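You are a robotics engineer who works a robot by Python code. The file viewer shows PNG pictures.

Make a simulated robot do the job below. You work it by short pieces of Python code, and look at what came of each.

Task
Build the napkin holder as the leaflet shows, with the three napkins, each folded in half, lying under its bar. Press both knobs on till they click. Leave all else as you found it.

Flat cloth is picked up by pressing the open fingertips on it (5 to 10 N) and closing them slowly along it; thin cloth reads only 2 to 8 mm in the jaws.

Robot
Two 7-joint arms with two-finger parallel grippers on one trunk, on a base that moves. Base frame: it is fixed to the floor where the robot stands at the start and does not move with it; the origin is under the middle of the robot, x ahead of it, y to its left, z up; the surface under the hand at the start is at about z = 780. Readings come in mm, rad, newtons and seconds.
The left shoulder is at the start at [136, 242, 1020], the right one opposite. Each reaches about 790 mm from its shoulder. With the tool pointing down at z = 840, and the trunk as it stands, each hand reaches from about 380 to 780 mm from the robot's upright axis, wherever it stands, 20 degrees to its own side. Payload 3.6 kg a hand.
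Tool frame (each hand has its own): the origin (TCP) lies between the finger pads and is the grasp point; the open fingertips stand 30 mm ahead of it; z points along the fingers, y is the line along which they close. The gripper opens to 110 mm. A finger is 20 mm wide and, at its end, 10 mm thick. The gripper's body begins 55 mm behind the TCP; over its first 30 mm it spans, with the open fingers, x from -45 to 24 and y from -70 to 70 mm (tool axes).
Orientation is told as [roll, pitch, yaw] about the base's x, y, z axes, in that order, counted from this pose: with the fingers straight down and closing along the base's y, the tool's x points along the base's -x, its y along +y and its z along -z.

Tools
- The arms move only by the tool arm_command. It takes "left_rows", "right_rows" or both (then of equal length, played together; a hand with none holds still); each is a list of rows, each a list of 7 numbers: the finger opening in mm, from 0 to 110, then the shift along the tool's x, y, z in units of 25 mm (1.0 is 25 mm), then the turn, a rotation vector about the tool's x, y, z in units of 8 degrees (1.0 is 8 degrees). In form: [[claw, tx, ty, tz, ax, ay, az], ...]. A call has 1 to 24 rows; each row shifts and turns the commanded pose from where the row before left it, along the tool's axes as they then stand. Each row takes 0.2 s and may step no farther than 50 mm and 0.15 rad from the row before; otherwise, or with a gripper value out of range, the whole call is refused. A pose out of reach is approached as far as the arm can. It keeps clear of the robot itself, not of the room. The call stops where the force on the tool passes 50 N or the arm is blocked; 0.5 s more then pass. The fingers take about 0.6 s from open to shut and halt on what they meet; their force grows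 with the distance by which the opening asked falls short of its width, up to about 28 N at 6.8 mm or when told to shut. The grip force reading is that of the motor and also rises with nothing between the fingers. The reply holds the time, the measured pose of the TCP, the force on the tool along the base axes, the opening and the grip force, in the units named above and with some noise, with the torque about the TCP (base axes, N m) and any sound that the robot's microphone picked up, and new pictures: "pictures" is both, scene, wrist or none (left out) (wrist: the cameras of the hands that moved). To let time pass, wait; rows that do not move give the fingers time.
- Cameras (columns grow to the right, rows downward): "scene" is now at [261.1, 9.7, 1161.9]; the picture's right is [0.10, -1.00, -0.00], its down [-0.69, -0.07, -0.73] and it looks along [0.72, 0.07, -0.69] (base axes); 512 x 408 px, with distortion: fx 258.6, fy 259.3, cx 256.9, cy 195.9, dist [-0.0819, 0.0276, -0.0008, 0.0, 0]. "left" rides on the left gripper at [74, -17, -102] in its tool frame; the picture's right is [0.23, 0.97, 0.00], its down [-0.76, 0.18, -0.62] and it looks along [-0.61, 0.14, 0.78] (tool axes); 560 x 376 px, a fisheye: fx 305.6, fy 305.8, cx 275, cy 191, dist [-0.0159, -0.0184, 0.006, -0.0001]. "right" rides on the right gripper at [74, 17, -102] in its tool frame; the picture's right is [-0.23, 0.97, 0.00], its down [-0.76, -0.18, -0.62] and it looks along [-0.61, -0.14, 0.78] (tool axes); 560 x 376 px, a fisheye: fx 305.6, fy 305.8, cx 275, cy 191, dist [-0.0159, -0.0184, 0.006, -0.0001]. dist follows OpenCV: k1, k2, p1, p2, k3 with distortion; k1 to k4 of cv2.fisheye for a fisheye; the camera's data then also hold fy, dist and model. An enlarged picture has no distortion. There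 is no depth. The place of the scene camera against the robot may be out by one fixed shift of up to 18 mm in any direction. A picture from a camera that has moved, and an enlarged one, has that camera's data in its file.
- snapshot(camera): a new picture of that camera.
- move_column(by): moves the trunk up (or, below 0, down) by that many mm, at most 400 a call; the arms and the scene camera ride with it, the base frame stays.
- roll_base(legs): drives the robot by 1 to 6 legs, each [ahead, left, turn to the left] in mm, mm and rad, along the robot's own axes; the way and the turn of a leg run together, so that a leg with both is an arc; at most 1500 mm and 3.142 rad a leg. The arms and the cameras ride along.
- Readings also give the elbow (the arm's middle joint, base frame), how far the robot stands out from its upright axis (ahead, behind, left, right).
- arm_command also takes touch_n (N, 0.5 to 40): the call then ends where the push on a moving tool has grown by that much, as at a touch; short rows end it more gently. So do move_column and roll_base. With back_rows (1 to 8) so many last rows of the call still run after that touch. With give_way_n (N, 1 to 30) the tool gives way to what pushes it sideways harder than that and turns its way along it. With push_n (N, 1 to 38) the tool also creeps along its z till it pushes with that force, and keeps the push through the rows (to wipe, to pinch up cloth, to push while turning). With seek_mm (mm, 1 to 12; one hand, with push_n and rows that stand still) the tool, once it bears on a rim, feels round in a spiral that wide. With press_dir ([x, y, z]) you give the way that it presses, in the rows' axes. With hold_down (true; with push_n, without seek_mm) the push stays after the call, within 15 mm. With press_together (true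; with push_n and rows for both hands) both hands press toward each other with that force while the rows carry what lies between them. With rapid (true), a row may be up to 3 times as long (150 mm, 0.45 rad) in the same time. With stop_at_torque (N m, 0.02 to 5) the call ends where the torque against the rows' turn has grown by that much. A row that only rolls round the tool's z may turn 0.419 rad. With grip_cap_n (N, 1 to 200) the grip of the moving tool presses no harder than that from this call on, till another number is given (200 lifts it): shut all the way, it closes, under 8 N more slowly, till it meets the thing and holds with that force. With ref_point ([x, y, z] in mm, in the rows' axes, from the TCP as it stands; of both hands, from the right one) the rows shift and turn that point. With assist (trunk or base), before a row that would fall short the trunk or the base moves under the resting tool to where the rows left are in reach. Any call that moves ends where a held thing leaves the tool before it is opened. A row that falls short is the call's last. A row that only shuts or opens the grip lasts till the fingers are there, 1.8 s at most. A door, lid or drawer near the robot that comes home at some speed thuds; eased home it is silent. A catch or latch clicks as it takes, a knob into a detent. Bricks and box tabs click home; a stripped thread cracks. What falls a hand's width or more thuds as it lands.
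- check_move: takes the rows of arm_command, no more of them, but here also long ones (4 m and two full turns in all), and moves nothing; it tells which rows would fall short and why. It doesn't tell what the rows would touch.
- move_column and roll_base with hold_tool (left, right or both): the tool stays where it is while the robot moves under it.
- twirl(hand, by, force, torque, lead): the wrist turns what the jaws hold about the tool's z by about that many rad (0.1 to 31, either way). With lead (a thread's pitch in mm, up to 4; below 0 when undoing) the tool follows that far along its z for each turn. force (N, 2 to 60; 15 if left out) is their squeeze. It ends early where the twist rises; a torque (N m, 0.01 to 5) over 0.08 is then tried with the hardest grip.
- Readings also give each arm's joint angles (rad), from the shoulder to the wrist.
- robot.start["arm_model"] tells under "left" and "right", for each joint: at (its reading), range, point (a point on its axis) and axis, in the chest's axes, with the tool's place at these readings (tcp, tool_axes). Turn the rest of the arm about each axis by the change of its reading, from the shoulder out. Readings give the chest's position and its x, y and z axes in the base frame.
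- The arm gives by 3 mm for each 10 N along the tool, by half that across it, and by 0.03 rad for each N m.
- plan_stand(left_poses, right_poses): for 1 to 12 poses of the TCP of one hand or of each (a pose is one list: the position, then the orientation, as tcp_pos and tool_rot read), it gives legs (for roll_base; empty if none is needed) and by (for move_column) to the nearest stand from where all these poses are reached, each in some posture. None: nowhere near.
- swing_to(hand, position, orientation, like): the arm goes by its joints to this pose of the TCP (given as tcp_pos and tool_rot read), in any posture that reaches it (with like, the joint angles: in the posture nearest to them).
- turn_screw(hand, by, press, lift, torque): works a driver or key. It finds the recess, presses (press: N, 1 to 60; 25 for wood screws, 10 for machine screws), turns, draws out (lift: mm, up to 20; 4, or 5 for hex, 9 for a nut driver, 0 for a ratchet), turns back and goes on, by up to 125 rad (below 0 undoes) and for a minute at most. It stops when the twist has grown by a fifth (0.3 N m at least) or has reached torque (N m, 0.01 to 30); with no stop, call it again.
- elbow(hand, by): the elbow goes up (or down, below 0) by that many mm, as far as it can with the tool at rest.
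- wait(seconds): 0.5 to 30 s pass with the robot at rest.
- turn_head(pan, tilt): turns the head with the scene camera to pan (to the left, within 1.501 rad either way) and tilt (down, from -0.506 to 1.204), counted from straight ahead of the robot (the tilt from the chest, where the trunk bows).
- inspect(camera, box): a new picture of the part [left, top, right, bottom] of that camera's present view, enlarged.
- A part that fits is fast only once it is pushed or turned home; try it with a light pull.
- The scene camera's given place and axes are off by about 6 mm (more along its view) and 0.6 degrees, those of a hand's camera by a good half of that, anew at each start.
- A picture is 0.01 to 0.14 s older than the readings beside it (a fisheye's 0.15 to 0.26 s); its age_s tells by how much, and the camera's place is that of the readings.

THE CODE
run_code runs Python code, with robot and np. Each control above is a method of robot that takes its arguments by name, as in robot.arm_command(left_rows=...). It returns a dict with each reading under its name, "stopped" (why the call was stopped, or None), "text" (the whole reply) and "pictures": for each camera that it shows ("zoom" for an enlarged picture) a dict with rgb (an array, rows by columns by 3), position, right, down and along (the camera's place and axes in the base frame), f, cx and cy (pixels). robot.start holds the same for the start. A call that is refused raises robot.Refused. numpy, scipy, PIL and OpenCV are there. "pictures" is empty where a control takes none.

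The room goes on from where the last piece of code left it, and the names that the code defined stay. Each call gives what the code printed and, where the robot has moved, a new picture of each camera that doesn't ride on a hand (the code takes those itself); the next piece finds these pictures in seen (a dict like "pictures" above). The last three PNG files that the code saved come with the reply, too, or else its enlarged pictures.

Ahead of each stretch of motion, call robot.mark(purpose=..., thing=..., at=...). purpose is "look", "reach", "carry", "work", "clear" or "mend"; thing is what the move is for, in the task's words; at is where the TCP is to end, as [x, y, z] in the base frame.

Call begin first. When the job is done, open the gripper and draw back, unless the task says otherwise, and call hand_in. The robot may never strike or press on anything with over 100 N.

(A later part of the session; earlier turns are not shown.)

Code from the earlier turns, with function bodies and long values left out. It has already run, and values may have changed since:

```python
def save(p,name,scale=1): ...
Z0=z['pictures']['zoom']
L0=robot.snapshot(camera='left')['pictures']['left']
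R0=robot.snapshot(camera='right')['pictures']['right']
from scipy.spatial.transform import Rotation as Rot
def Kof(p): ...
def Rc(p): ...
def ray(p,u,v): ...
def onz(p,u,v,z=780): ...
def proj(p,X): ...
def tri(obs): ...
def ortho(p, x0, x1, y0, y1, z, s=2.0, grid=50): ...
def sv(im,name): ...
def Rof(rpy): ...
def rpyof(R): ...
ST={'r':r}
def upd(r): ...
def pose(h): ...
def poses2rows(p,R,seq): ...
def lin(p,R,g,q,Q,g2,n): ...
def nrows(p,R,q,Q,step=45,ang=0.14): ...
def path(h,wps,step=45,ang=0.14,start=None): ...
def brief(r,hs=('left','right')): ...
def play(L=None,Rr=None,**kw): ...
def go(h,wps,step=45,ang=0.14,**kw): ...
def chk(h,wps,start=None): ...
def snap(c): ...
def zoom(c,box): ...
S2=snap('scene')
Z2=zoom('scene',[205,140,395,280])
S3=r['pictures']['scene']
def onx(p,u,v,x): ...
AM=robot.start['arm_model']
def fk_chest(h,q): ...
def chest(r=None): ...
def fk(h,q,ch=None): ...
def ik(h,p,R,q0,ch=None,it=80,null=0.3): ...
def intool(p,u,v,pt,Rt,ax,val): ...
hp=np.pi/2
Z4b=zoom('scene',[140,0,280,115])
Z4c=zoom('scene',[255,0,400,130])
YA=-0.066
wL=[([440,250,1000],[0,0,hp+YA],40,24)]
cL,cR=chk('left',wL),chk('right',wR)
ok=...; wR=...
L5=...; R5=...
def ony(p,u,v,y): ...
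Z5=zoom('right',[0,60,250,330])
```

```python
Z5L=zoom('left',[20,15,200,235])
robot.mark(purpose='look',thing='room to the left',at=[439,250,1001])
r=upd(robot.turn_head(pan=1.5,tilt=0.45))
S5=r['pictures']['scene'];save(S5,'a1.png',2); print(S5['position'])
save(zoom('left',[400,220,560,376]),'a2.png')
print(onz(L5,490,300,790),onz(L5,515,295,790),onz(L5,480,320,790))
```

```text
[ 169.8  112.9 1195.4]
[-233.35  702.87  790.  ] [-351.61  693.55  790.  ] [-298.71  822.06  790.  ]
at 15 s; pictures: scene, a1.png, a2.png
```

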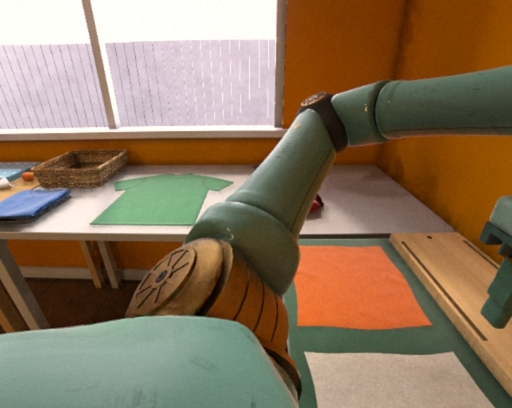

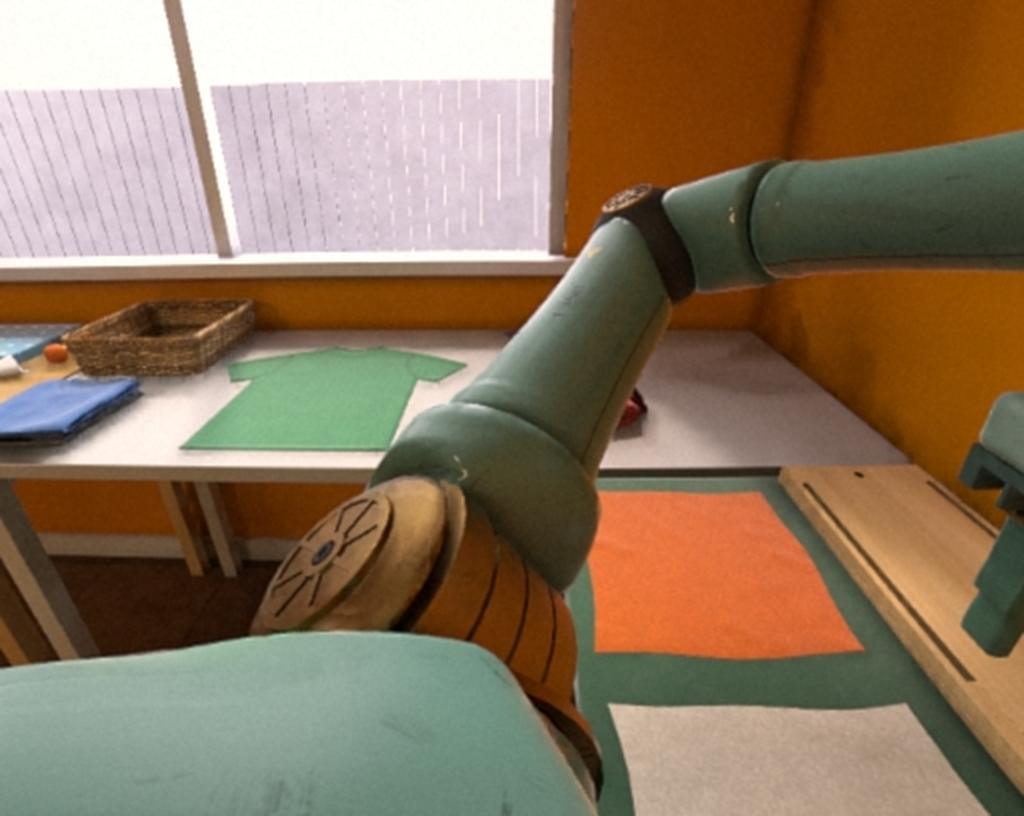

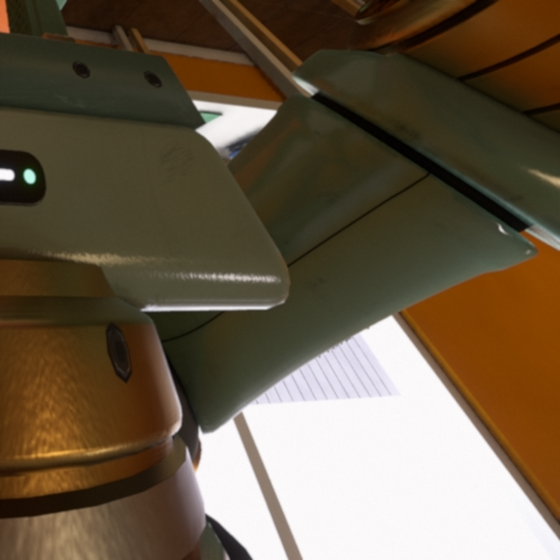

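```python
Z5h=zoom('scene',[385,215,485,295]); save(Z5h,'a1.png',2)
Z5n=zoom('scene',[380,225,512,360])
def Rz(a): return Rot.from_euler('z',a).as_matrix()
RT=Rz(YA)
def W(u,v,z): return RT@np.array([u,v,z],float)
def UV(p): return RT.T@np.array(p,float)
c0,C0=chest(); rx,ry,rh=ST['r']['robot x, y, heading']
crel=Rz(-rh)@(c0-[rx,ry,0]); Crel=Rz(-rh)@C0
def chest_at(u,v,hd): return W(u,v,0)+Rz(YA+hd)@crel, Rz(YA+hd)@Crel
keys=dict(pan_n=(655,15,850,-hp),pan_f=(700,15,850,-hp),pan_f_up=(700,15,900,-hp),slot_n=(545,513,850,-hp),slot_f=(714,513,850,-hp),slot_f_up=(714,513,900,-hp),
 blue=(704,192,860,-hp),black=(536,-112,860,-hp),black2=(536,-112,860,-np.pi),pk_f=(684,305,860,-np.pi),pk_n=(574,305,860,-np.pi),pk_f0=(684,305,860,0),pk_n0=(574,305,860,0),postL=(629,680,845,-hp),postL_up=(629,680,910,-hp),knob2=(687,-160,820,-hp),knobL=(629,680,890,-hp),bar=(600,20,830,-hp),barH=(629,519,880,-hp))
qR0=np.array([2.0,0.9,-1.2,1.5,-1.7,2.2,-1.0])
rg=np.array(AM['right']['range'])
for st in [(0,330,0.8),(0,360,0.9),(0,330,0.7)]:
    ch=chest_at(*st); print(st,'shoulder',UV(fk('right',qR0,ch)[2][1]))
    for k,(u,v,z,yw) in keys.items():
        q,e,ea,pts=ik('right',W(u,v,z),Rof([0,0,yw+YA]),qR0,ch)
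        print('  %-10s'%k,q,round(e,1),round(ea,2),'elbow',UV(pts[3]).round(0),'marg',np.minimum(q-rg[:,0],rg[:,1]-q).min().round(2))
```

```text
(0, 330, 0.8) shoulder [ 268.18  258.1  1020.48]
  pan_n      [ 1.39  2.16 -1.37  1.61 -1.77  1.59 -1.8 ] 0.0 0.0 elbow [ 375.  -26. 1100.] marg 0.4
  pan_f      [ 1.32  2.02 -1.28  1.4  -1.78  1.64 -1.88] 0.0 0.0 elbow [ 416.  -10. 1088.] marg 0.54
  pan_f_up   [ 1.21  2.06 -1.11  1.38 -1.79  1.77 -1.95] 0.0 0.0 elbow [ 412.   -6. 1110.] marg 0.5
  slot_n     [ 2.04  0.99 -1.68  1.99 -2.1   1.88 -0.38] 0.0 0.0 elbow [ 579.  226. 1045.] marg 0.53
  slot_f     [ 2.05  0.89 -1.74  1.29 -2.06  1.86 -0.97] 0.0 0.0 elbow [ 580.  256. 1047.] marg 0.8
  slot_f_up  [ 2.16  0.87 -1.78  1.27 -2.06  1.98 -1.04] 0.0 0.0 elbow [ 577.  259. 1072.] marg 0.79
  blue       [ 1.39  1.78 -1.07  1.69 -2.07  1.89 -1.44] 0.0 0.0 elbow [ 471.   21. 1052.] marg 0.79
  black      [ 1.45  2.52 -1.59  1.61 -1.65  1.52 -2.18] 0.0 0.0 elbow [ 266.  -38. 1123.] marg 0.05
  black2     [ 1.49  2.52 -1.58  1.61 -1.7   1.56 -0.62] 0.0 0.0 elbow [ 263.  -41. 1115.] marg 0.05
  pk_f       [ 1.69  1.53 -1.26  1.8  -2.25  2.06  0.37] 0.0 0.0 elbow [ 518.   69. 1021.] marg 0.61
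  pk_n       [ 1.36  1.73 -0.97  2.25 -2.08  1.91  0.73] 0.0 0.0 elbow [ 482.   31. 1048.] marg 0.26
  pk_f0      [ 1.86  1.53 -1.43  1.8  -2.24  2.05 -2.77] 0.0 0.0 elbow [ 518.   69. 1023.] marg 0.23
  pk_n0      [ 1.49  1.72 -1.09  2.26 -2.11  1.94 -2.42] 0.0 0.0 elbow [ 483.   30. 1041.] marg 0.26
  postL      [ 2.02  0.4  -1.78  0.99 -1.96  1.81 -0.77] 0.0 0.0 elbow [ 544.  404. 1050.] marg 0.79
  postL_up   [ 2.14  0.38 -1.8   0.95 -1.94  1.94 -0.86] 0.0 0.0 elbow [ 537.  406. 1086.] marg 0.77
  knob2      [ 1.45  1.85 -1.64  0.58 -1.58  1.68 -2.6 ] 0.0 0.0 elbow [ 452.    5. 1044.] marg 0.4
  knobL      [ 2.11  0.39 -1.79  0.97 -1.95  1.9  -0.83] 0.0 0.0 elbow [ 540.  405. 1075.] marg 0.78
  bar        [ 1.44  2.31 -1.48  1.85 -1.76  1.47 -1.69] 0.0 0.0 elbow [ 330.  -37. 1107.] marg 0.26
  barH       [ 2.12  0.95 -1.72  1.66 -2.08  1.94 -0.71] 0.0 0.0 elbow [ 578.  234. 1060.] marg 0.79
(0, 360, 0.9) shoulder [ 274.02  315.23 1020.48]
  pan_n      [ 1.43  2.28 -1.51  1.46 -1.68  1.56 -1.99] 0.0 0.0 elbow [ 373.   30. 1105.] marg 0.29
  pan_f      [ 1.37  2.13 -1.46  1.25 -1.67  1.6  -2.06] 0.0 0.0 elbow [ 418.   47. 1095.] marg 0.44
  pan_f_up   [ 1.28  2.17 -1.31  1.22 -1.69  1.74 -2.14] 0.0 0.0 elbow [ 414.   51. 1115.] marg 0.4
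  slot_n     [ 1.95  1.28 -1.55  2.16 -2.17  1.97 -0.45] 0.0 0.0 elbow [ 574.  225. 1026.] marg 0.36
  slot_f     [ 2.02  1.18 -1.67  1.48 -2.15  1.93 -1.  ] 0.0 0.0 elbow [ 581.  256. 1035.] marg 0.71
  slot_f_up  [ 2.17  1.16 -1.72  1.45 -2.18  2.07 -1.08] 0.0 0.0 elbow [ 580.  259. 1056.] marg 0.69
  blue       [ 1.34  2.02 -1.19  1.66 -1.86  1.69 -1.52] 0.0 0.0 elbow [ 448.   63. 1089.] marg 0.55
  black      [ 1.4   2.55 -1.76  1.37 -1.46  1.45 -2.41] 0.0 0.0 elbow [ 294.   23. 1133.] marg 0.02
  black2     [ 1.45  2.56 -1.73  1.37 -1.54  1.51 -0.83] 0.0 0.0 elbow [ 289.   19. 1123.] marg 0.01
  pk_f       [ 1.24  1.85 -0.97  1.84 -1.97  1.78  0.37] 0.0 0.0 elbow [ 489.   93. 1072.] marg 0.68
  pk_n       [ 1.34  2.08 -1.1   2.29 -1.89  1.65  0.66] 0.0 0.0 elbow [ 433.   57. 1100.] marg 0.22
  pk_f0      [ 1.19  1.86 -0.94  1.84 -1.95  1.76 -2.76] 0.0 0.0 elbow [ 488.   94. 1077.] marg 0.24
  pk_n0      [ 1.29  2.09 -1.07  2.29 -1.86  1.61 -2.47] 0.0 0.0 elbow [ 432.   59. 1108.] marg 0.22
  postL      [ 2.04  0.72 -1.75  1.32 -2.02  1.82 -0.66] 0.0 0.0 elbow [ 575.  396. 1050.] marg 0.81
  postL_up   [ 2.18  0.7  -1.78  1.29 -2.    1.96 -0.75] 0.0 0.0 elbow [ 570.  397. 1084.] marg 0.79
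  knob2      [ 1.22  1.8  -2.41  0.3  -0.51  1.63 -2.91] 25.7 0.07 elbow [ 481.   80. 1036.] marg 0.09
  knobL      [ 2.13  0.71 -1.77  1.3  -2.01  1.92 -0.72] 0.0 0.0 elbow [ 572.  396. 1074.] marg 0.8
  bar        [ 1.43  2.43 -1.61  1.7  -1.65  1.41 -1.88] 0.0 0.0 elbow [ 328.   22. 1118.] marg 0.13
  barH       [ 2.07  1.24 -1.62  1.83 -2.17  2.04 -0.77] 0.0 0.0 elbow [ 576.  236. 1041.] marg 0.68
(0, 330, 0.7) shoulder [ 259.67  231.68 1020.48]
  pan_n      [ 1.34  2.03 -1.24  1.65 -1.84  1.65 -1.73] 0.0 0.0 elbow [ 377.  -51. 1089.] marg 0.54
  pan_f      [ 1.31  1.88 -1.15  1.43 -1.92  1.75 -1.83] 0.0 0.0 elbow [ 416.  -35. 1069.] marg 0.69
  pan_f_up   [ 1.14  1.92 -0.92  1.41 -1.92  1.86 -1.91] 0.0 0.0 elbow [ 414.  -31. 1092.] marg 0.64
  slot_n     [ 2.06  0.8  -1.71  1.88 -2.05  1.83 -0.38] 0.0 0.0 elbow [ 571.  225. 1054.] marg 0.63
  slot_f     [ 2.04  0.69 -1.77  1.15 -2.01  1.84 -1.  ] 0.0 0.0 elbow [ 570.  262. 1051.] marg 0.8
  slot_f_up  [ 2.15  0.67 -1.79  1.12 -2.    1.94 -1.07] 0.0 0.0 elbow [ 566.  265. 1078.] marg 0.77
  blue       [ 1.71  1.58 -1.29  1.67 -2.25  2.04 -1.47] 0.0 0.0 elbow [ 481.   10. 1023.] marg 0.62
  black      [ 1.46  2.42 -1.5   1.69 -1.73  1.57 -2.09] 0.0 0.0 elbow [ 257.  -67. 1114.] marg 0.15
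  black2     [ 1.49  2.42 -1.5   1.69 -1.76  1.6  -0.53] 0.0 0.0 elbow [ 256.  -69. 1109.] marg 0.15
  pk_f       [ 1.94  1.35 -1.53  1.74 -2.22  2.03  0.41] 0.0 0.0 elbow [ 525.   65. 1026.] marg 0.64
  pk_n       [ 1.72  1.5  -1.28  2.2  -2.21  2.06  0.71] 0.0 0.0 elbow [ 497.   27. 1020.] marg 0.31
  pk_f0      [ 2.08  1.35 -1.69  1.74 -2.17  1.98 -2.71] 0.0 0.0 elbow [ 524.   64. 1034.] marg 0.29
  pk_n0      [ 1.86  1.5  -1.43  2.2  -2.19  2.04 -2.42] 0.0 0.0 elbow [ 497.   27. 1023.] marg 0.31
  postL      [ 2.    0.16 -1.78  0.73 -1.94  1.83 -0.89] 0.0 0.0 elbow [ 512.  415. 1045.] marg 0.56
  postL_up   [ 2.11  0.13 -1.8   0.66 -1.93  1.97 -1.  ] 0.0 0.0 elbow [ 503.  420. 1079.] marg 0.53
  knob2      [ 1.32  1.8  -1.4   0.75 -1.69  1.67 -2.46] 0.0 0.0 elbow [ 432.  -28. 1049.] marg 0.54
  knobL      [ 2.08  0.14 -1.79  0.7  -1.94  1.93 -0.96] 0.0 0.0 elbow [ 507.  418. 1069.] marg 0.54
  bar        [ 1.4   2.17 -1.38  1.88 -1.81  1.52 -1.61] 0.0 0.0 elbow [ 334.  -63. 1098.] marg 0.39
  barH       [ 2.12  0.76 -1.74  1.55 -2.02  1.89 -0.72] 0.0 0.0 elbow [ 569.  236. 1069.] marg 0.82
at 15 s; pictures: a1.png
```

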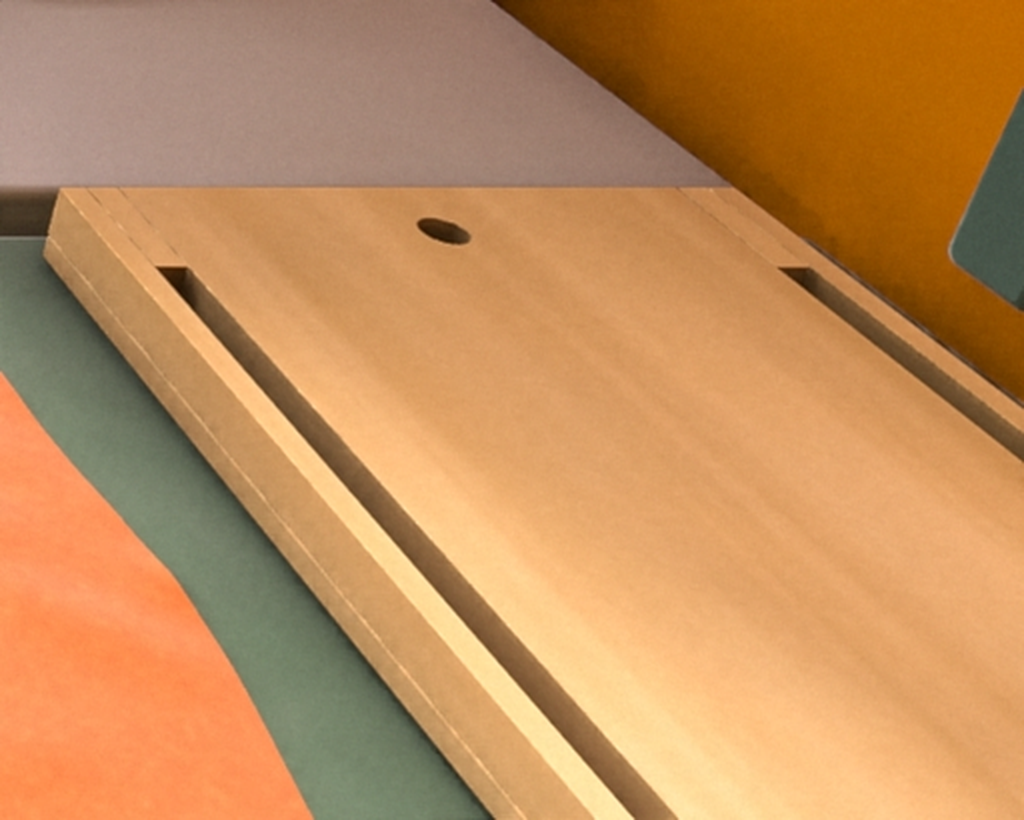

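```python
def vert(p,u,v,xy):
    d=ray(p,u,v);o=np.array(p['position'],float);t=(np.array(xy[:2])-o[:2])@d[:2]/(d[:2]@d[:2]);return o+t*d
b=onz(Z4b,78/2,795/2,780);print('board',UV(b),UV(vert(Z4b,72/2,774/2,b)))
b=onz(Z4c,893/2,792/2,780);print('board',UV(b),UV(vert(Z4c,900/2,777/2,b)))
ZB=786
bl=onz(Z4b,441/2,353/2,ZB);tl=vert(Z4b,397/2,145/2,bl);print('near panel L',UV(bl),UV(tl),UV(onz(Z4b,400/2,128/2,tl[2])),'far',UV(onz(Z4b,430/2,14/2,tl[2])))
br=onz(Z4c,615/2,362/2,ZB);tr=vert(Z4c,679/2,183/2,br);print('near panel R',UV(br),UV(tr),UV(onz(Z4c,679/2,163/2,tr[2])),'far',UV(onz(Z4c,665/2,55/2,tr[2])),UV(onz(Z4c,665/2,37/2,tr[2])))
print('red',[ (UV(X),e) for X,e in [tri([(Z4b,531/2,427/2),(Z0,112,186),(L0,404/2,432/2),(R0,968/2,346/2)])]])
print('black',[ (UV(X),e) for X,e in [tri([(Z4c,686/2,464/2),(Z0,405,236),(L0,128/2,347/2),(R0,687/2,370/2)])]])
print('barholeL',[ (UV(X),e) for X,e in [tri([(Z4b,321/2,431/2),(Z0,49,175),(L0,488/2,454/2),(R0,992/2,354/2),(S2,789/2,550/2)])]])
print('barholeR',[ (UV(X),e) for X,e in [tri([(Z0,409,219),(R0,640/2,402/2)])]])
for z in (800,802,804): print(z,[UV(onz(Z5h,u/2,v/2,z)) for u,v in [(443,231),(157,267),(187,267),(779,268),(810,268),(61,189),(733,187)]])
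b=onz(Z5h,45/2,256/2,780);print(UV(b),UV(vert(Z5h,61/2,189/2,b)))
print([UV(onz(Z2,u/2,v/2,802)) for u,v in [(649,459),(663,586),(753,527),(835,474),(472,521),(485,515),(113,244),(125,241),(736,374),(747,368),(355,158),(365,155)]])
save(Z0,'a1.png',3)
```

```text
board [495.81 221.49 780.  ] [496.68 220.35 786.74]
board [ 494.42 -192.15  780.  ] [ 495.07 -191.3   785.64]
near panel L [645.29 151.73 786.  ] [645.7  150.46 841.88] [651.88 150.7  841.88] far [695.28 149.84 841.88]
near panel R [ 644.06 -123.98  786.  ] [ 644.34 -123.12  841.19] [ 652.38 -123.75  841.19] far [ 697.52 -123.32  841.19] [ 705.43 -123.91  841.19]
red [(array([562.76, 106.12, 835.74]), array([1.68, 1.87, 0.8 , 1.34]))]
black [(array([ 544.24, -118.33,  841.12]), array([1.58, 1.27, 1.6 , 0.79]))]
barholeL [(array([614.86, 179.59, 787.91]), array([1.84, 0.48, 2.27, 0.16, 3.54]))]
barholeR [(array([ 612.5 , -148.53,  787.58]), array([0.9, 0.9]))]
800 [array([632.38, 679.53, 800.  ]), array([542.61, 663.23, 800.  ]), array([550.91, 663.16, 800.  ]), array([714.2 , 661.39, 800.  ]), array([722.76, 661.32, 800.  ]), array([534.44, 701.21, 800.  ]), array([730.55, 700.64, 800.  ])]
802 [array([630.  , 676.72, 802.  ]), array([540.69, 660.5 , 802.  ]), array([548.94, 660.44, 802.  ]), array([711.41, 658.67, 802.  ]), array([719.93, 658.6 , 802.  ]), array([532.56, 698.29, 802.  ]), array([727.68, 697.73, 802.  ])]
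804 [array([627.62, 673.91, 804.  ]), array([538.76, 657.77, 804.  ]), array([546.97, 657.71, 804.  ]), array([708.62, 655.95, 804.  ]), array([717.09, 655.88, 804.  ]), array([530.67, 695.37, 804.  ]), array([724.8 , 694.81, 804.  ])]
[531.91 696.13 780.  ] [531.38 696.47 803.25]
[array([629.47, 358.06, 802.  ]), array([573.78, 304.8 , 802.  ]), array([629.16, 304.24, 802.  ]), array([684.47, 303.39, 802.  ]), array([541.21, 376.15, 802.  ]), array([547.98, 375.52, 802.  ]), array([541.74, 653.55, 802.  ]), array([548.6, 652.3, 802. ]), array([710.74, 373.95, 802.  ]), array([718.83, 373.78, 802.  ]), array([711.14, 651.19, 802.  ]), array([718.49, 650.53, 802.  ])]
at 15 s; pictures: a1.png
```

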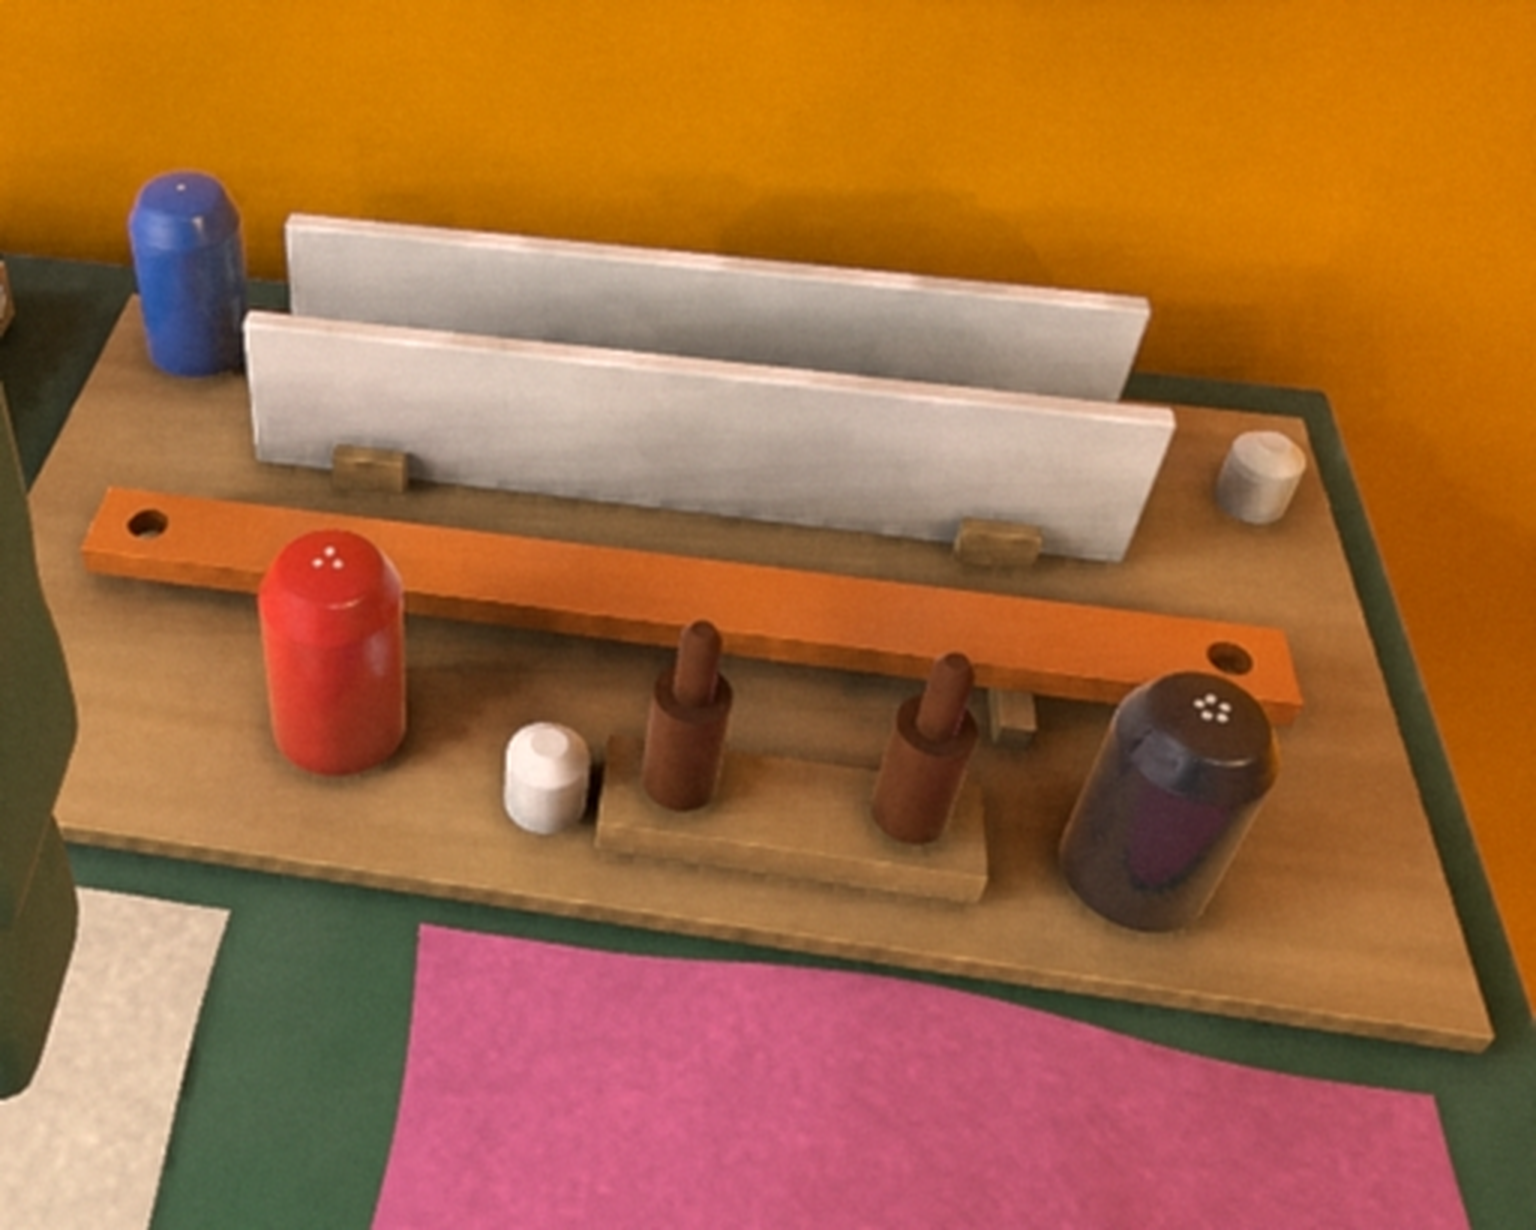

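```python
def drive(u,v,hd,order='mt',**kw):
    rx,ry,rh=ST['r']['robot x, y, heading']; d=W(u,v,0)-[rx,ry,0]; dh=YA+hd-rh
    if order=='mt':
        a=Rz(-rh)@d; legs=[[a[0],a[1],0]]+([[0,0,dh]] if abs(dh)>0.012 else [])
    else:
        a=Rz(-(rh+dh))@d; legs=[[0,0,dh],[a[0],a[1],0]]
    r=upd(robot.roll_base(legs=[[float(x) for x in l] for l in legs],**kw)); brief(r)
    x,y,h=r['robot x, y, heading']; print('robot uv',UV([x,y,0]),h-YA); return r
robot.mark(purpose='reach',thing='side walls',at=[530,206,950])
r=drive(-10,325,0.75)
r=upd(robot.turn_head(pan=-0.62,tilt=0.72))
S6=r['pictures']['scene'];save(S6,'a1.png',2);R6=snap('right');save(R6,'a2.png',2)
print(UV(S6['position']))
```

```text
t 18.7 stopped: None
  left [ 191.6  802.2 1000.7] [0.001, 0.002, 2.198] F [ 0.   0.2 -0.5] T [-0.03, 0.01, 0.01] w 40.0 ff 0.0
  right [534.9 216.  950.9] [0.002, -0.003, -2.409] F [-0.1  0.1  0. ] T [-0.01, -0.01, 0.0] w 59.9 ff 0.0
robot uv [ -5.79 330.14   0.  ] 0.758
[ 210.33  453.76 1166.3 ]
at 21 s; pictures: scene, a1.png, a2.png
```

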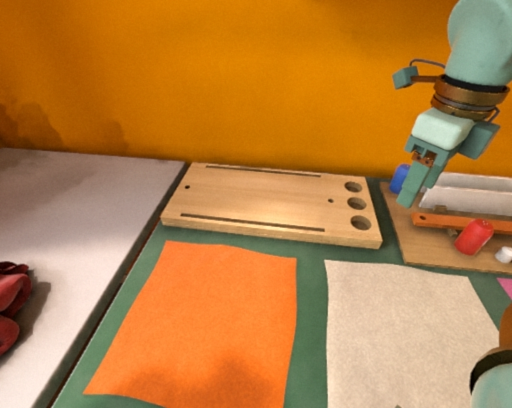

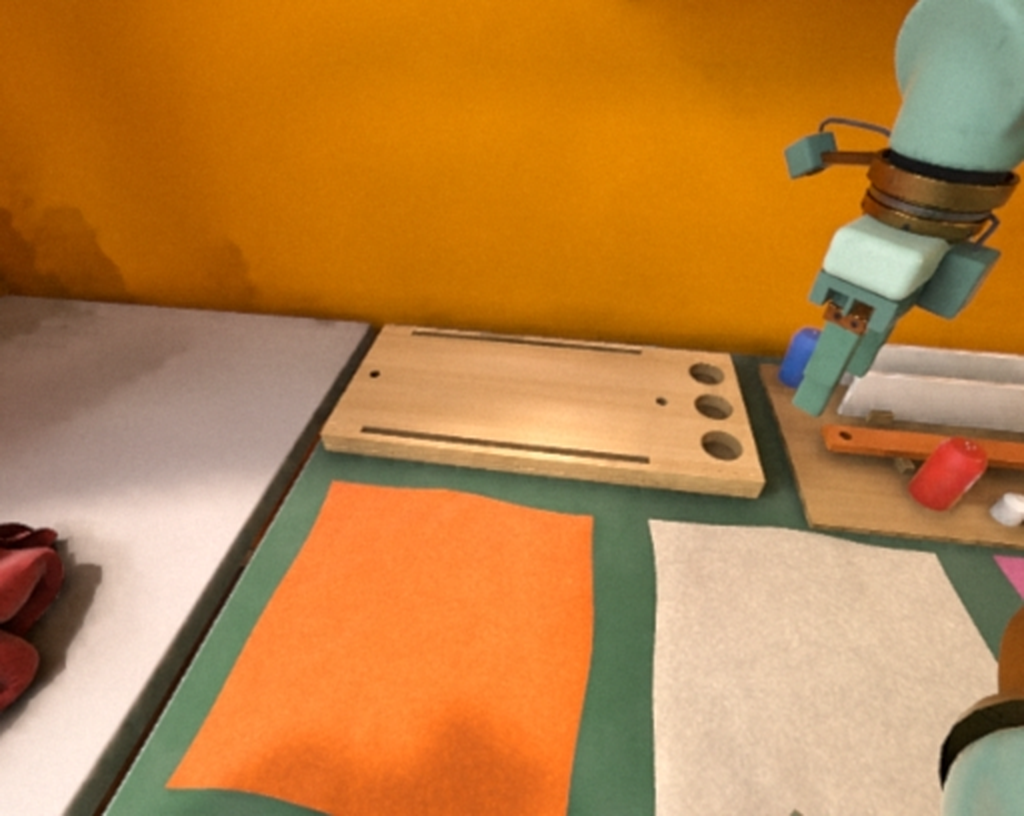

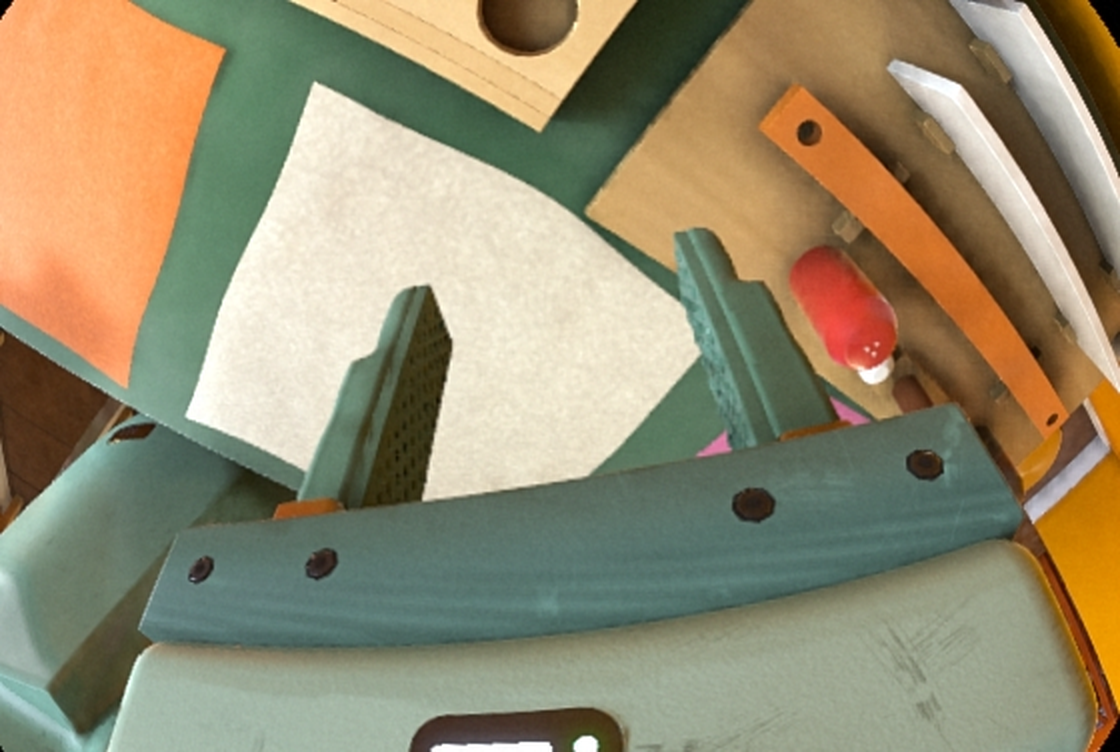

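```python
Z6a=zoom('scene',[150,150,260,238]); save(Z6a,'a1.png',2)
Z6b=zoom('scene',[285,160,395,252]); save(Z6b,'a2.png',2)
Z6c=zoom('scene',[385,150,512,275]); save(Z6c,'a3.png',2)
```

```text
at 21 s; pictures: a1.png, a2.png, a3.png
```

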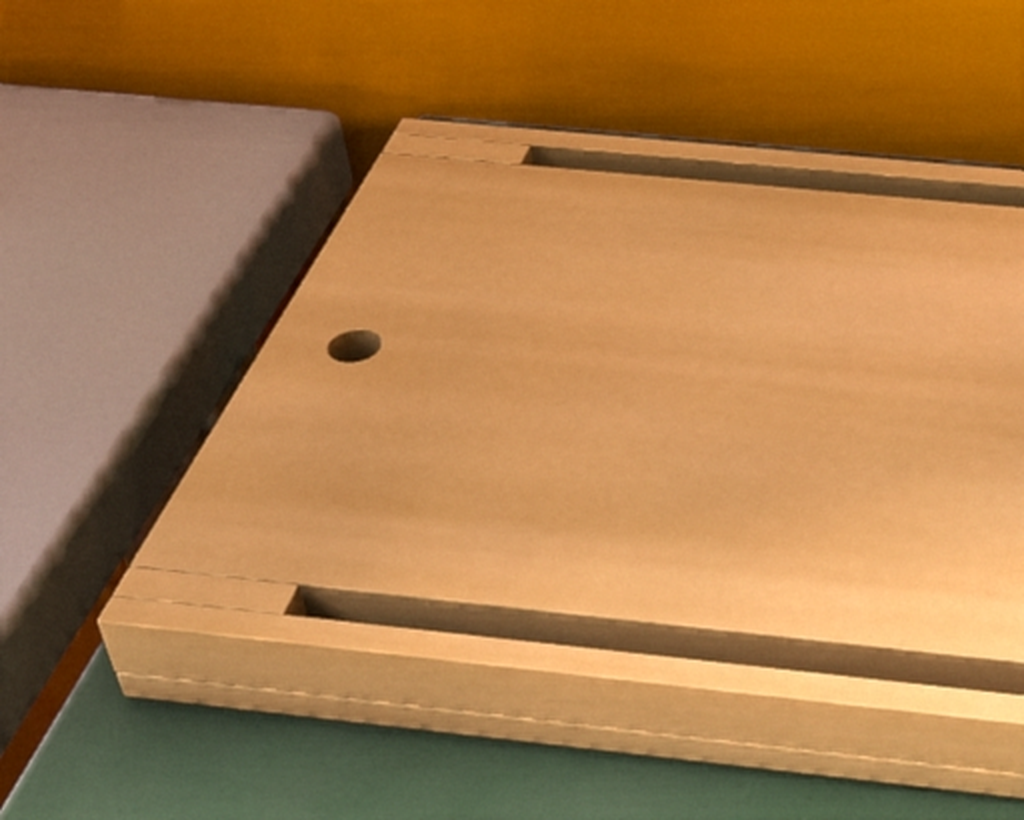

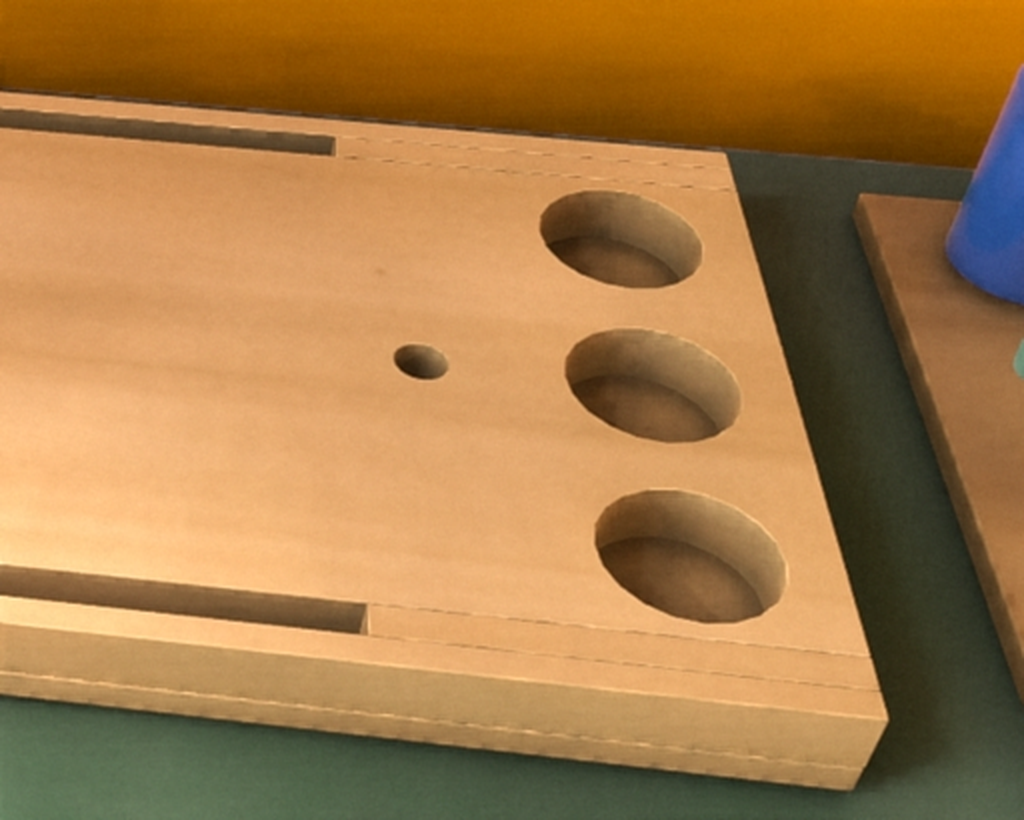

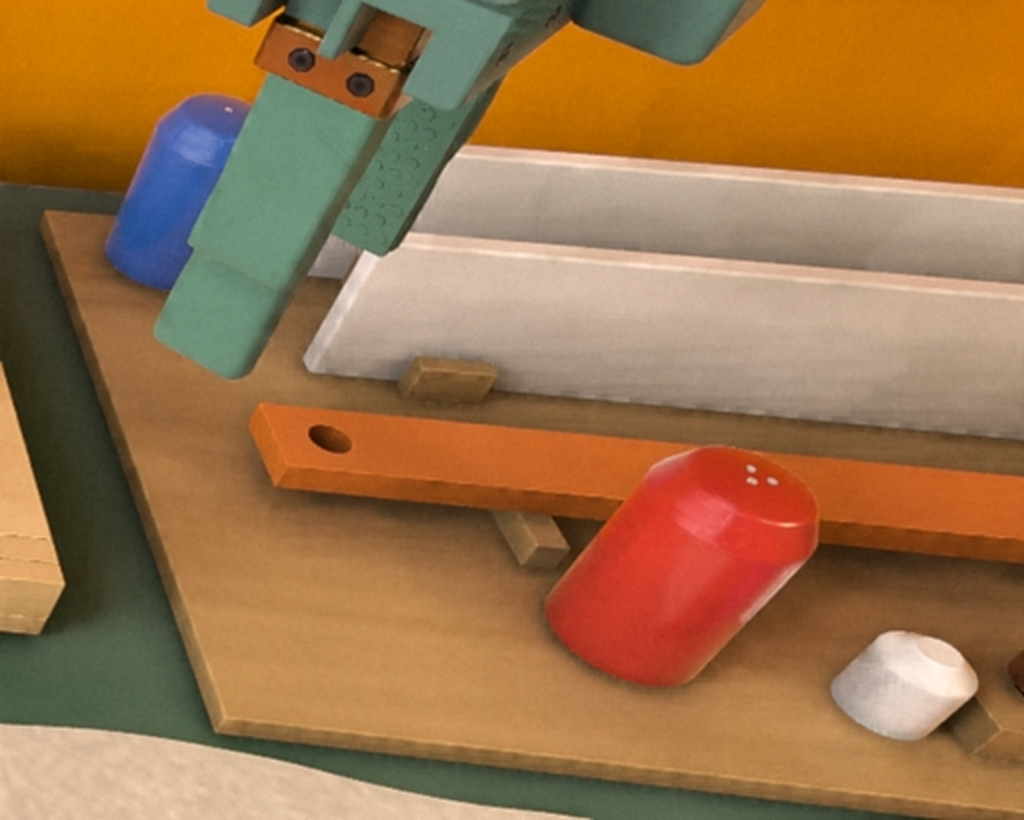

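```python
from scipy.optimize import least_squares
# picture table: name -> (picture, camera, pose id, stand, display scale)
PIC={}
def reg(n,p,cam,pid,stand,sc=2): PIC[n]=(p,cam,pid,stand,sc)
for n,cam,pid,stn in [('S0','s','s0',0),('S2','s','s2',0),('Z2','s','s2',0),('S4','s','s4',0),('Z4b','s','s4',0),('Z4c','s','s4',0),('Z5h','s','s5',0),('S6','s','s6',1),('Z6a','s','s6',1),('Z6b','s','s6',1),('Z6c','s','s6',1),('L0','l','l0',0),('L2','l','l2',0),('L5','l','l5',0),('R0','r','r0',0),('R5','r','r5',0),('R6','r','r5',1)]:
    reg(n,globals()[n],cam,pid,stn)
reg('Z0',Z0,'s','s0',0,3)
HD={0:0.005,1:0.692}
OBS=dict(
hL=dict(Z6a=(354,346),Z5h=(443,231)),
nsLo=dict(Z6a=(284,615),Z5h=(157,267),Z2=(113,244)),nsLi=dict(Z6a=(298,584),Z5h=(187,267),Z2=(125,241)),
fsLi=dict(Z6a=(521,164),Z5h=(779,268),Z2=(355,158)),fsLo=dict(Z6a=(529,145),Z5h=(810,268),Z2=(365,155)),
NL=dict(Z6a=(98,620),Z5h=(61,189),Z2=(64,222)),FL=dict(Z6a=(403,119),Z5h=(733,187),Z2=(332,128)),
hR=dict(Z6b=(421,362),Z2=(649,459),L2=(454,467),L0=(675,513),R0=(1104,356),L5=(187,205),S4=(179,95)),
p1=dict(Z6b=(692,555),Z2=(663,586),L2=(395,398),L0=(646,460),R0=(1089,313),L5=(273,125),S4=(215,141)),
p2=dict(Z6b=(653,385),Z2=(753,527),L2=(386,452),R0=(1073,360),L5=(187,119),S4=(233,96)),
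p3=dict(Z6b=(621,239),Z2=(835,474),R0=(1056,404),L5=(113,117),S4=(251,56)),
nsRo=dict(Z6b=(370,635),Z2=(472,521)),nsRi=dict(Z6b=(366,603),Z2=(485,515)),fsRi=dict(Z6b=(336,156),Z2=(736,374)),fsRo=dict(Z6b=(334,136),Z2=(747,368)),
NR=dict(Z6b=(887,719),Z2=(657,686)),NRb=dict(Z6b=(852,789),Z2=(650,731),R6=(541,131)),FR=dict(Z6b=(726,152),Z2=(960,474),Z4b=(79,105)),
bNL=dict(Z6c=(226,718),Z4b=(72,774),R6=(587,208)),bFL=dict(Z6c=(46,210),Z4b=(259,149),Z6b=(862,194)),
barL=dict(Z6c=(329,438),Z4b=(321,431),Z0=(147,523),R6=(809,132),L0=(488,454),R0=(992,354),S2=(789,550)),
barR=dict(Z0=(1229,658),R0=(640,402),R6=(1052,419)),
red=dict(Z6c=(759,477),Z4b=(531,427),Z0=(328,559),R6=(872,350)),
black=dict(Z4c=(686,464),Z0=(1212,709),R0=(687,370),L0=(128,347)),
blue=dict(Z6c=(229,109),Z0=(180,187)),
k1=dict(Z6c=(938,652),Z4b=(805,645),Z4c=(47,574),Z0=(548,743)),
pnBL=dict(Z6c=(311,371),Z4b=(441,353),Z0=(256,461)),
wFL=dict(R6=(315,82),S6=(650,519),Z2=(389,616),S4=(129,227),L2=(521,313),L5=(407,240),S2=(558,500)),
oFR=dict(R6=(226,49),S6=(593,516),Z2=(303,550),S4=(73,228),L2=(594,326),S2=(523,475)),
wNL=dict(R6=(186,415),L5=(785,330),S2=(324,625),L0=(913,122)),
wFR=dict(S4=(407,243),S0=(449,522),L0=(456,307),R0=(955,222),L2=(179,231),S2=(766,690),S6=(935,553)),
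pFL=dict(S4=(468,242),S0=(508,528),L0=(389,297),R0=(901,232),L2=(125,226),S2=(834,742),S6=(994,556)),
pFR=dict(S4=(769,267),S0=(811,574),L0=(107,231),R0=(566,260),R5=(111,15)),
pNR=dict(S4=(799,592),R5=(236,398)),pNL=dict(S4=(418,560),R5=(24,415)),
oNL=dict(S6=(167,788),S2=(238,443),L2=(1029,153),L0=(1103,268)),
)
GROUP=dict(top=['hL','hR','p1','p2','p3','nsLo','nsLi','fsLi','fsLo','nsRo','nsRi','fsRi','fsRo','NL','FL','NR','FR'],tab=['NRb','wFL','oFR','wNL','wFR','pFL','pFR','pNR','pNL','oNL'])
CAL={'s':np.zeros(6),'l':np.zeros(6),'r':np.zeros(6),'sh':np.zeros(3)}
def corr(p,cam,cal=None,hd=None,extra=None):
    cal=cal or CAL; q=dict(p); R=Rc(p); c=cal[cam]
    pos=np.array(p['position'],float)+R@c[:3]; R2=R@Rot.from_rotvec(c[3:]/1000).as_matrix()
    if cam=='s': pos=pos+Rz(ST['r']['robot x, y, heading'][2] if hd is None else hd)@cal['sh']
    if extra is not None: pos=pos+extra[:3]; R2=Rot.from_rotvec(extra[3:]/1000).as_matrix()@R2
    q['position']=pos;q['right'],q['down'],q['along']=R2.T; return q
def px(n,uv): sc=PIC[n][4]; return (uv[0]+.5)/sc-.5,(uv[1]+.5)/sc-.5
def BA():
    names=list(OBS); pids=sorted({v[2] for v in PIC.values()}); stands=sorted({v[3] for v in PIC.values()})
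    loc=[(i,n,Rc(PIC[n][0]).T@ray(PIC[n][0],*px(n,uv))) for i,k in enumerate(names) for n,uv in OBS[k].items()]
    X0=np.array([tri([(PIC[n][0],*px(n,uv)) for n,uv in OBS[k].items()])[0] if len(OBS[k])>1 else onz(PIC[list(OBS[k])[0]][0],*px(list(OBS[k])[0],list(OBS[k].values())[0]),800) for k in names])
    def unpack(x):
        cal={'s':x[:6],'l':x[6:12],'r':x[12:18],'sh':x[18:21]};o=21
        ex={p:x[o+6*i:o+6*i+6] for i,p in enumerate(pids)};o+=6*len(pids)
        sd={s:x[o+3*i:o+3*i+3] for i,s in enumerate(stands)};o+=3*len(stands)
        return cal,ex,sd,x[o:].reshape(-1,3)
    def cams(cal,ex,sd):
        C={}
        for n,(p,cam,pid,s,sc) in PIC.items():
            q=corr(p,cam,cal,HD[s],ex[pid]); Rs=Rz(sd[s][2]/1000)
            C[n]=(Rs@q['position']+[sd[s][0],sd[s][1],0],Rs@np.array([q['right'],q['down'],q['along']]).T)
        return C
    def f(x):
        cal,ex,sd,X=unpack(x);C=cams(cal,ex,sd);res=[]
        for i,n,d in loc:
            v=C[n][1].T@(X[i]-C[n][0]);v/=np.linalg.norm(v); res+=list((v-d)*PIC[n][0]['f']/(0.8 if 'model' in PIC[n][0] else 1.0))
        res+=list(cal['s']/[4,4,6,7,7,7])+list(cal['l']/[2.5,2.5,3,4,4,4])+list(cal['r']/[2.5,2.5,3,4,4,4])+list(cal['sh']/8)
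        for p,e in ex.items(): res+=list(e/([1,1,1,1.5,1.5,1.5] if p[0]=='s' else [2,2,2,4,4,4]))
        for s,e in sd.items(): res+=list(e/(0.01 if s==1 else np.array([3,3,4.])))
        for g in GROUP.values():
            z=X[[names.index(k) for k in g],2]; res+=list((z-z.mean())/0.4)
        return np.array(res)
    x0=np.r_[np.zeros(21+6*len(pids)+3*len(stands)),X0.ravel()]
    s=least_squares(f,x0,loss='soft_l1',f_scale=1.5,max_nfev=40)
    cal,ex,sd,X=unpack(s.x); rr=np.linalg.norm(f(s.x)[:3*len(loc)].reshape(-1,3),axis=1)
    print('rms',rr.mean(),[(names[loc[j][0]],loc[j][1],round(rr[j],1)) for j in np.argsort(-rr)[:6]])
    print(cal);print(sd); return cal,ex,sd,dict(zip(names,X))
CAL,EX,SD,PT=BA()
for k,v in PT.items(): print(k,UV(v))
print(EX)
```

```text
rms 0.4454894894675641 [('NRb', 'R6', np.float64(7.3)), ('bNL', 'R6', np.float64(1.7)), ('bNL', 'Z6c', np.float64(1.6)), ('FL', 'Z2', np.float64(1.0)), ('NRb', 'Z2', np.float64(1.0)), ('NRb', 'Z6b', np.float64(0.9))]
{'s': array([-1.62,  1.12, -8.35,  7.93, -0.49,  0.54]), 'l': array([ 0.49, -1.51, -2.14,  0.99, -2.47,  8.  ]), 'r': array([-0.69, -1.76, -3.19,  3.5 ,  1.91, -2.02]), 'sh': array([-3.86, -6.39, -7.1 ])}
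{0: array([ 2.91, -1.81, -0.77]), 1: array([-0.,  0.,  0.])}
hL [629.01 664.17 800.86]
nsLo [539.04 647.77 800.81]
nsLi [547.89 648.02 800.82]
fsLi [710.58 646.24 800.78]
fsLo [719.38 646.55 800.75]
NL [531.66 686.5  800.8 ]
FL [726.63 684.94 800.95]
hR [626.54 348.   800.81]
p1 [569.62 294.16 800.87]
p2 [625.47 293.95 800.85]
p3 [681.64 293.48 800.79]
nsRo [536.6  365.57 800.87]
nsRi [545.23 365.88 800.85]
fsRi [707.91 364.24 800.82]
fsRo [716.81 364.36 800.83]
NR [527.88 262.55 800.95]
NRb [527.89 261.85 777.39]
FR [723.63 260.27 800.85]
bNL [502.59 219.2  780.78]
bFL [736.75 216.33 781.53]
barL [598.46 167.29 802.34]
barR [ 595.33 -149.11  803.03]
red [545.94  97.13 851.09]
black [ 532.02 -119.9   851.36]
blue [708.01 182.85 851.41]
k1 [530.55  36.16 807.23]
pnBL [651.42 147.73 784.08]
wFL [491.97 363.87 776.98]
oFR [488.33 415.06 777.02]
wNL [240.18 373.21 777.03]
wFR [485.57 114.66 777.07]
pFL [489.94  64.02 777.01]
pFR [ 484.16 -186.01  777.01]
pNR [ 231.85 -175.78  777.12]
pNL [238.4   72.37 777.11]
oNL [242.47 671.95 777.08]
{'l0': array([-0.56, -1.26,  0.13, -2.53,  1.28, -3.  ]), 'l2': array([ 0.97,  1.94,  0.61,  2.95, -2.12, -0.15]), 'l5': array([ 0.35, -2.  , -0.63, -2.04,  0.77, -2.54]), 'r0': array([-0.66,  1.03, -0.  ,  2.64,  0.22,  1.31]), 'r5': array([-0.37,  1.12,  0.27,  1.25,  0.34,  1.38]), 's0': array([ 0.19, -0.02,  0.09, -0.3 , -0.18,  0.31]), 's2': array([-0.25, -0.22,  0.06,  0.4 ,  0.37, -0.02]), 's4': array([ 0.24,  0.34,  0.13, -0.02, -0.33,  0.38]), 's5': array([-0.  , -0.06, -0.04, -0.13, -0.07, -0.01]), 's6': array([-0.1 , -0.25, -0.34,  0.1 ,  0.12, -0.56])}
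at 21 s; pictures: none, as the robot has not moved
```

```python
def CP(n):
    p,cam,pid,s,sc=PIC[n]; q=corr(p,cam,CAL,HD[s],EX[pid]); Rs=Rz(SD[s][2]/1000)
    q['position']=Rs@q['position']+[SD[s][0],SD[s][1],0]
    for k in ('right','down','along'): q[k]=Rs@q[k]
    return q
def csnap(c): return corr(snap(c),c[0])
def czoom(c,box): return corr(zoom(c,box),c[0])
b4,c4=CP('Z4b'),CP('Z4c');ZB=783
bl=onz(b4,441/2,353/2,ZB);tl=vert(b4,397/2,145/2,bl);print('near panel L',UV(bl),UV(tl),UV(onz(b4,400/2,128/2,tl[2])),'far',UV(onz(b4,430/2,14/2,tl[2])))
br=onz(c4,615/2,362/2,ZB);tr=vert(c4,679/2,183/2,br);print('near panel R',UV(br),UV(tr),UV(onz(c4,679/2,163/2,tr[2])),'far',UV(onz(c4,665/2,55/2,tr[2])),UV(onz(c4,665/2,37/2,tr[2])))
r6=CP('R6'); print('R6 panel top',UV(onz(r6,945/2,84/2,tl[2])),UV(onz(r6,958/2,80/2,tl[2])),UV(onz(r6,1010/2,4/2,tl[2])))
YP=YA-0.009
w=[(W(610,90,915),[0,0,-hp+YP-0.3],45),(W(655,9,900),[0,0,-hp+YP],36)]
print(chk('right',w))
```

```text
near panel L [652.7  147.98 783.  ] [653.09 146.76 839.75] [659.49 147.03 839.75] far [704.46 146.29 839.75]
near panel R [ 650.83 -133.35  783.  ] [ 651.05 -132.67  839.03] [ 659.35 -133.35  839.03] far [ 706.08 -133.13  839.03] [ 714.28 -133.78  839.03]
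R6 panel top [653.89 153.58 839.75] [660.1  149.95 839.75] [706.98 152.83 839.75]
every row is in reach
at 21 s; pictures: scene
```

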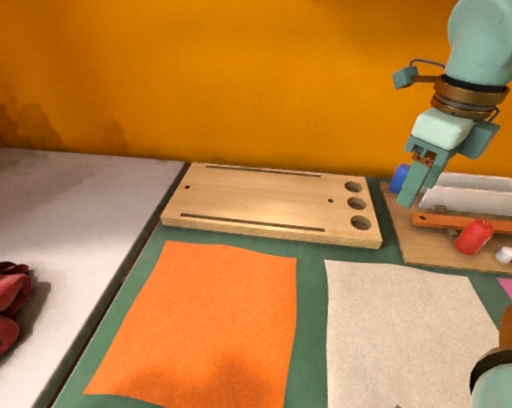

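```python
s3=corr(S3,'s',hd=0.005); s2=CP('S2')
print('shelf',UV(tri([(s3,45,259),(s2,277,19)])[0]))
def onu(p,a,b,u):
    d=RT.T@ray(p,a,b); o=UV(p['position']); return o+d*(u-o[0])/d[0]
print([onu(s2,a/2,b/2,775) for a,b in [(738,77)]],[onu(s2,a/2,b/2,700) for a,b in [(680,80),(668,78)]],onu(s3,322,284,700))
w=[(W(570,160,912),[0,0,-hp+YP-0.5],50),(W(655.8,7.5,895),[0,0,-hp+YP],34)]
robot.mark(purpose='reach',thing='first side wall',at=W(655.8,7.5,846).tolist())
r=go('right',w)
R7=csnap('right');save(R7,'a1.png',2)
Z7=czoom('right',[230,0,430,260]);save(Z7,'a2.png',2)
print(UV(pose('right')[0]),r['right_joint angles'])
```

```text
shelf [ 569.21  483.42 1188.36]
[array([ 775.  ,  424.73, 1156.83])] [array([ 700.  ,  441.13, 1154.05]), array([ 700.  ,  455.97, 1155.15])] [ 700.     43.06 1151.73]
t 23.1 stopped: None
  right [655.1 -35.4 895.5] [-0.002, -0.002, -1.646] F [ 0.4  0.1 -0.3] T [-0.02, 0.05, 0.0] w 34.0 ff 0.1
  > right joints allow a turn about the tool's z of: [5.411, -1.047]
[656.01   7.88 895.5 ] [1.765, 2.046, -1.302, 1.552, -2.241, 2.124, -2.014]
at 23 s; pictures: scene, a1.png, a2.png
```

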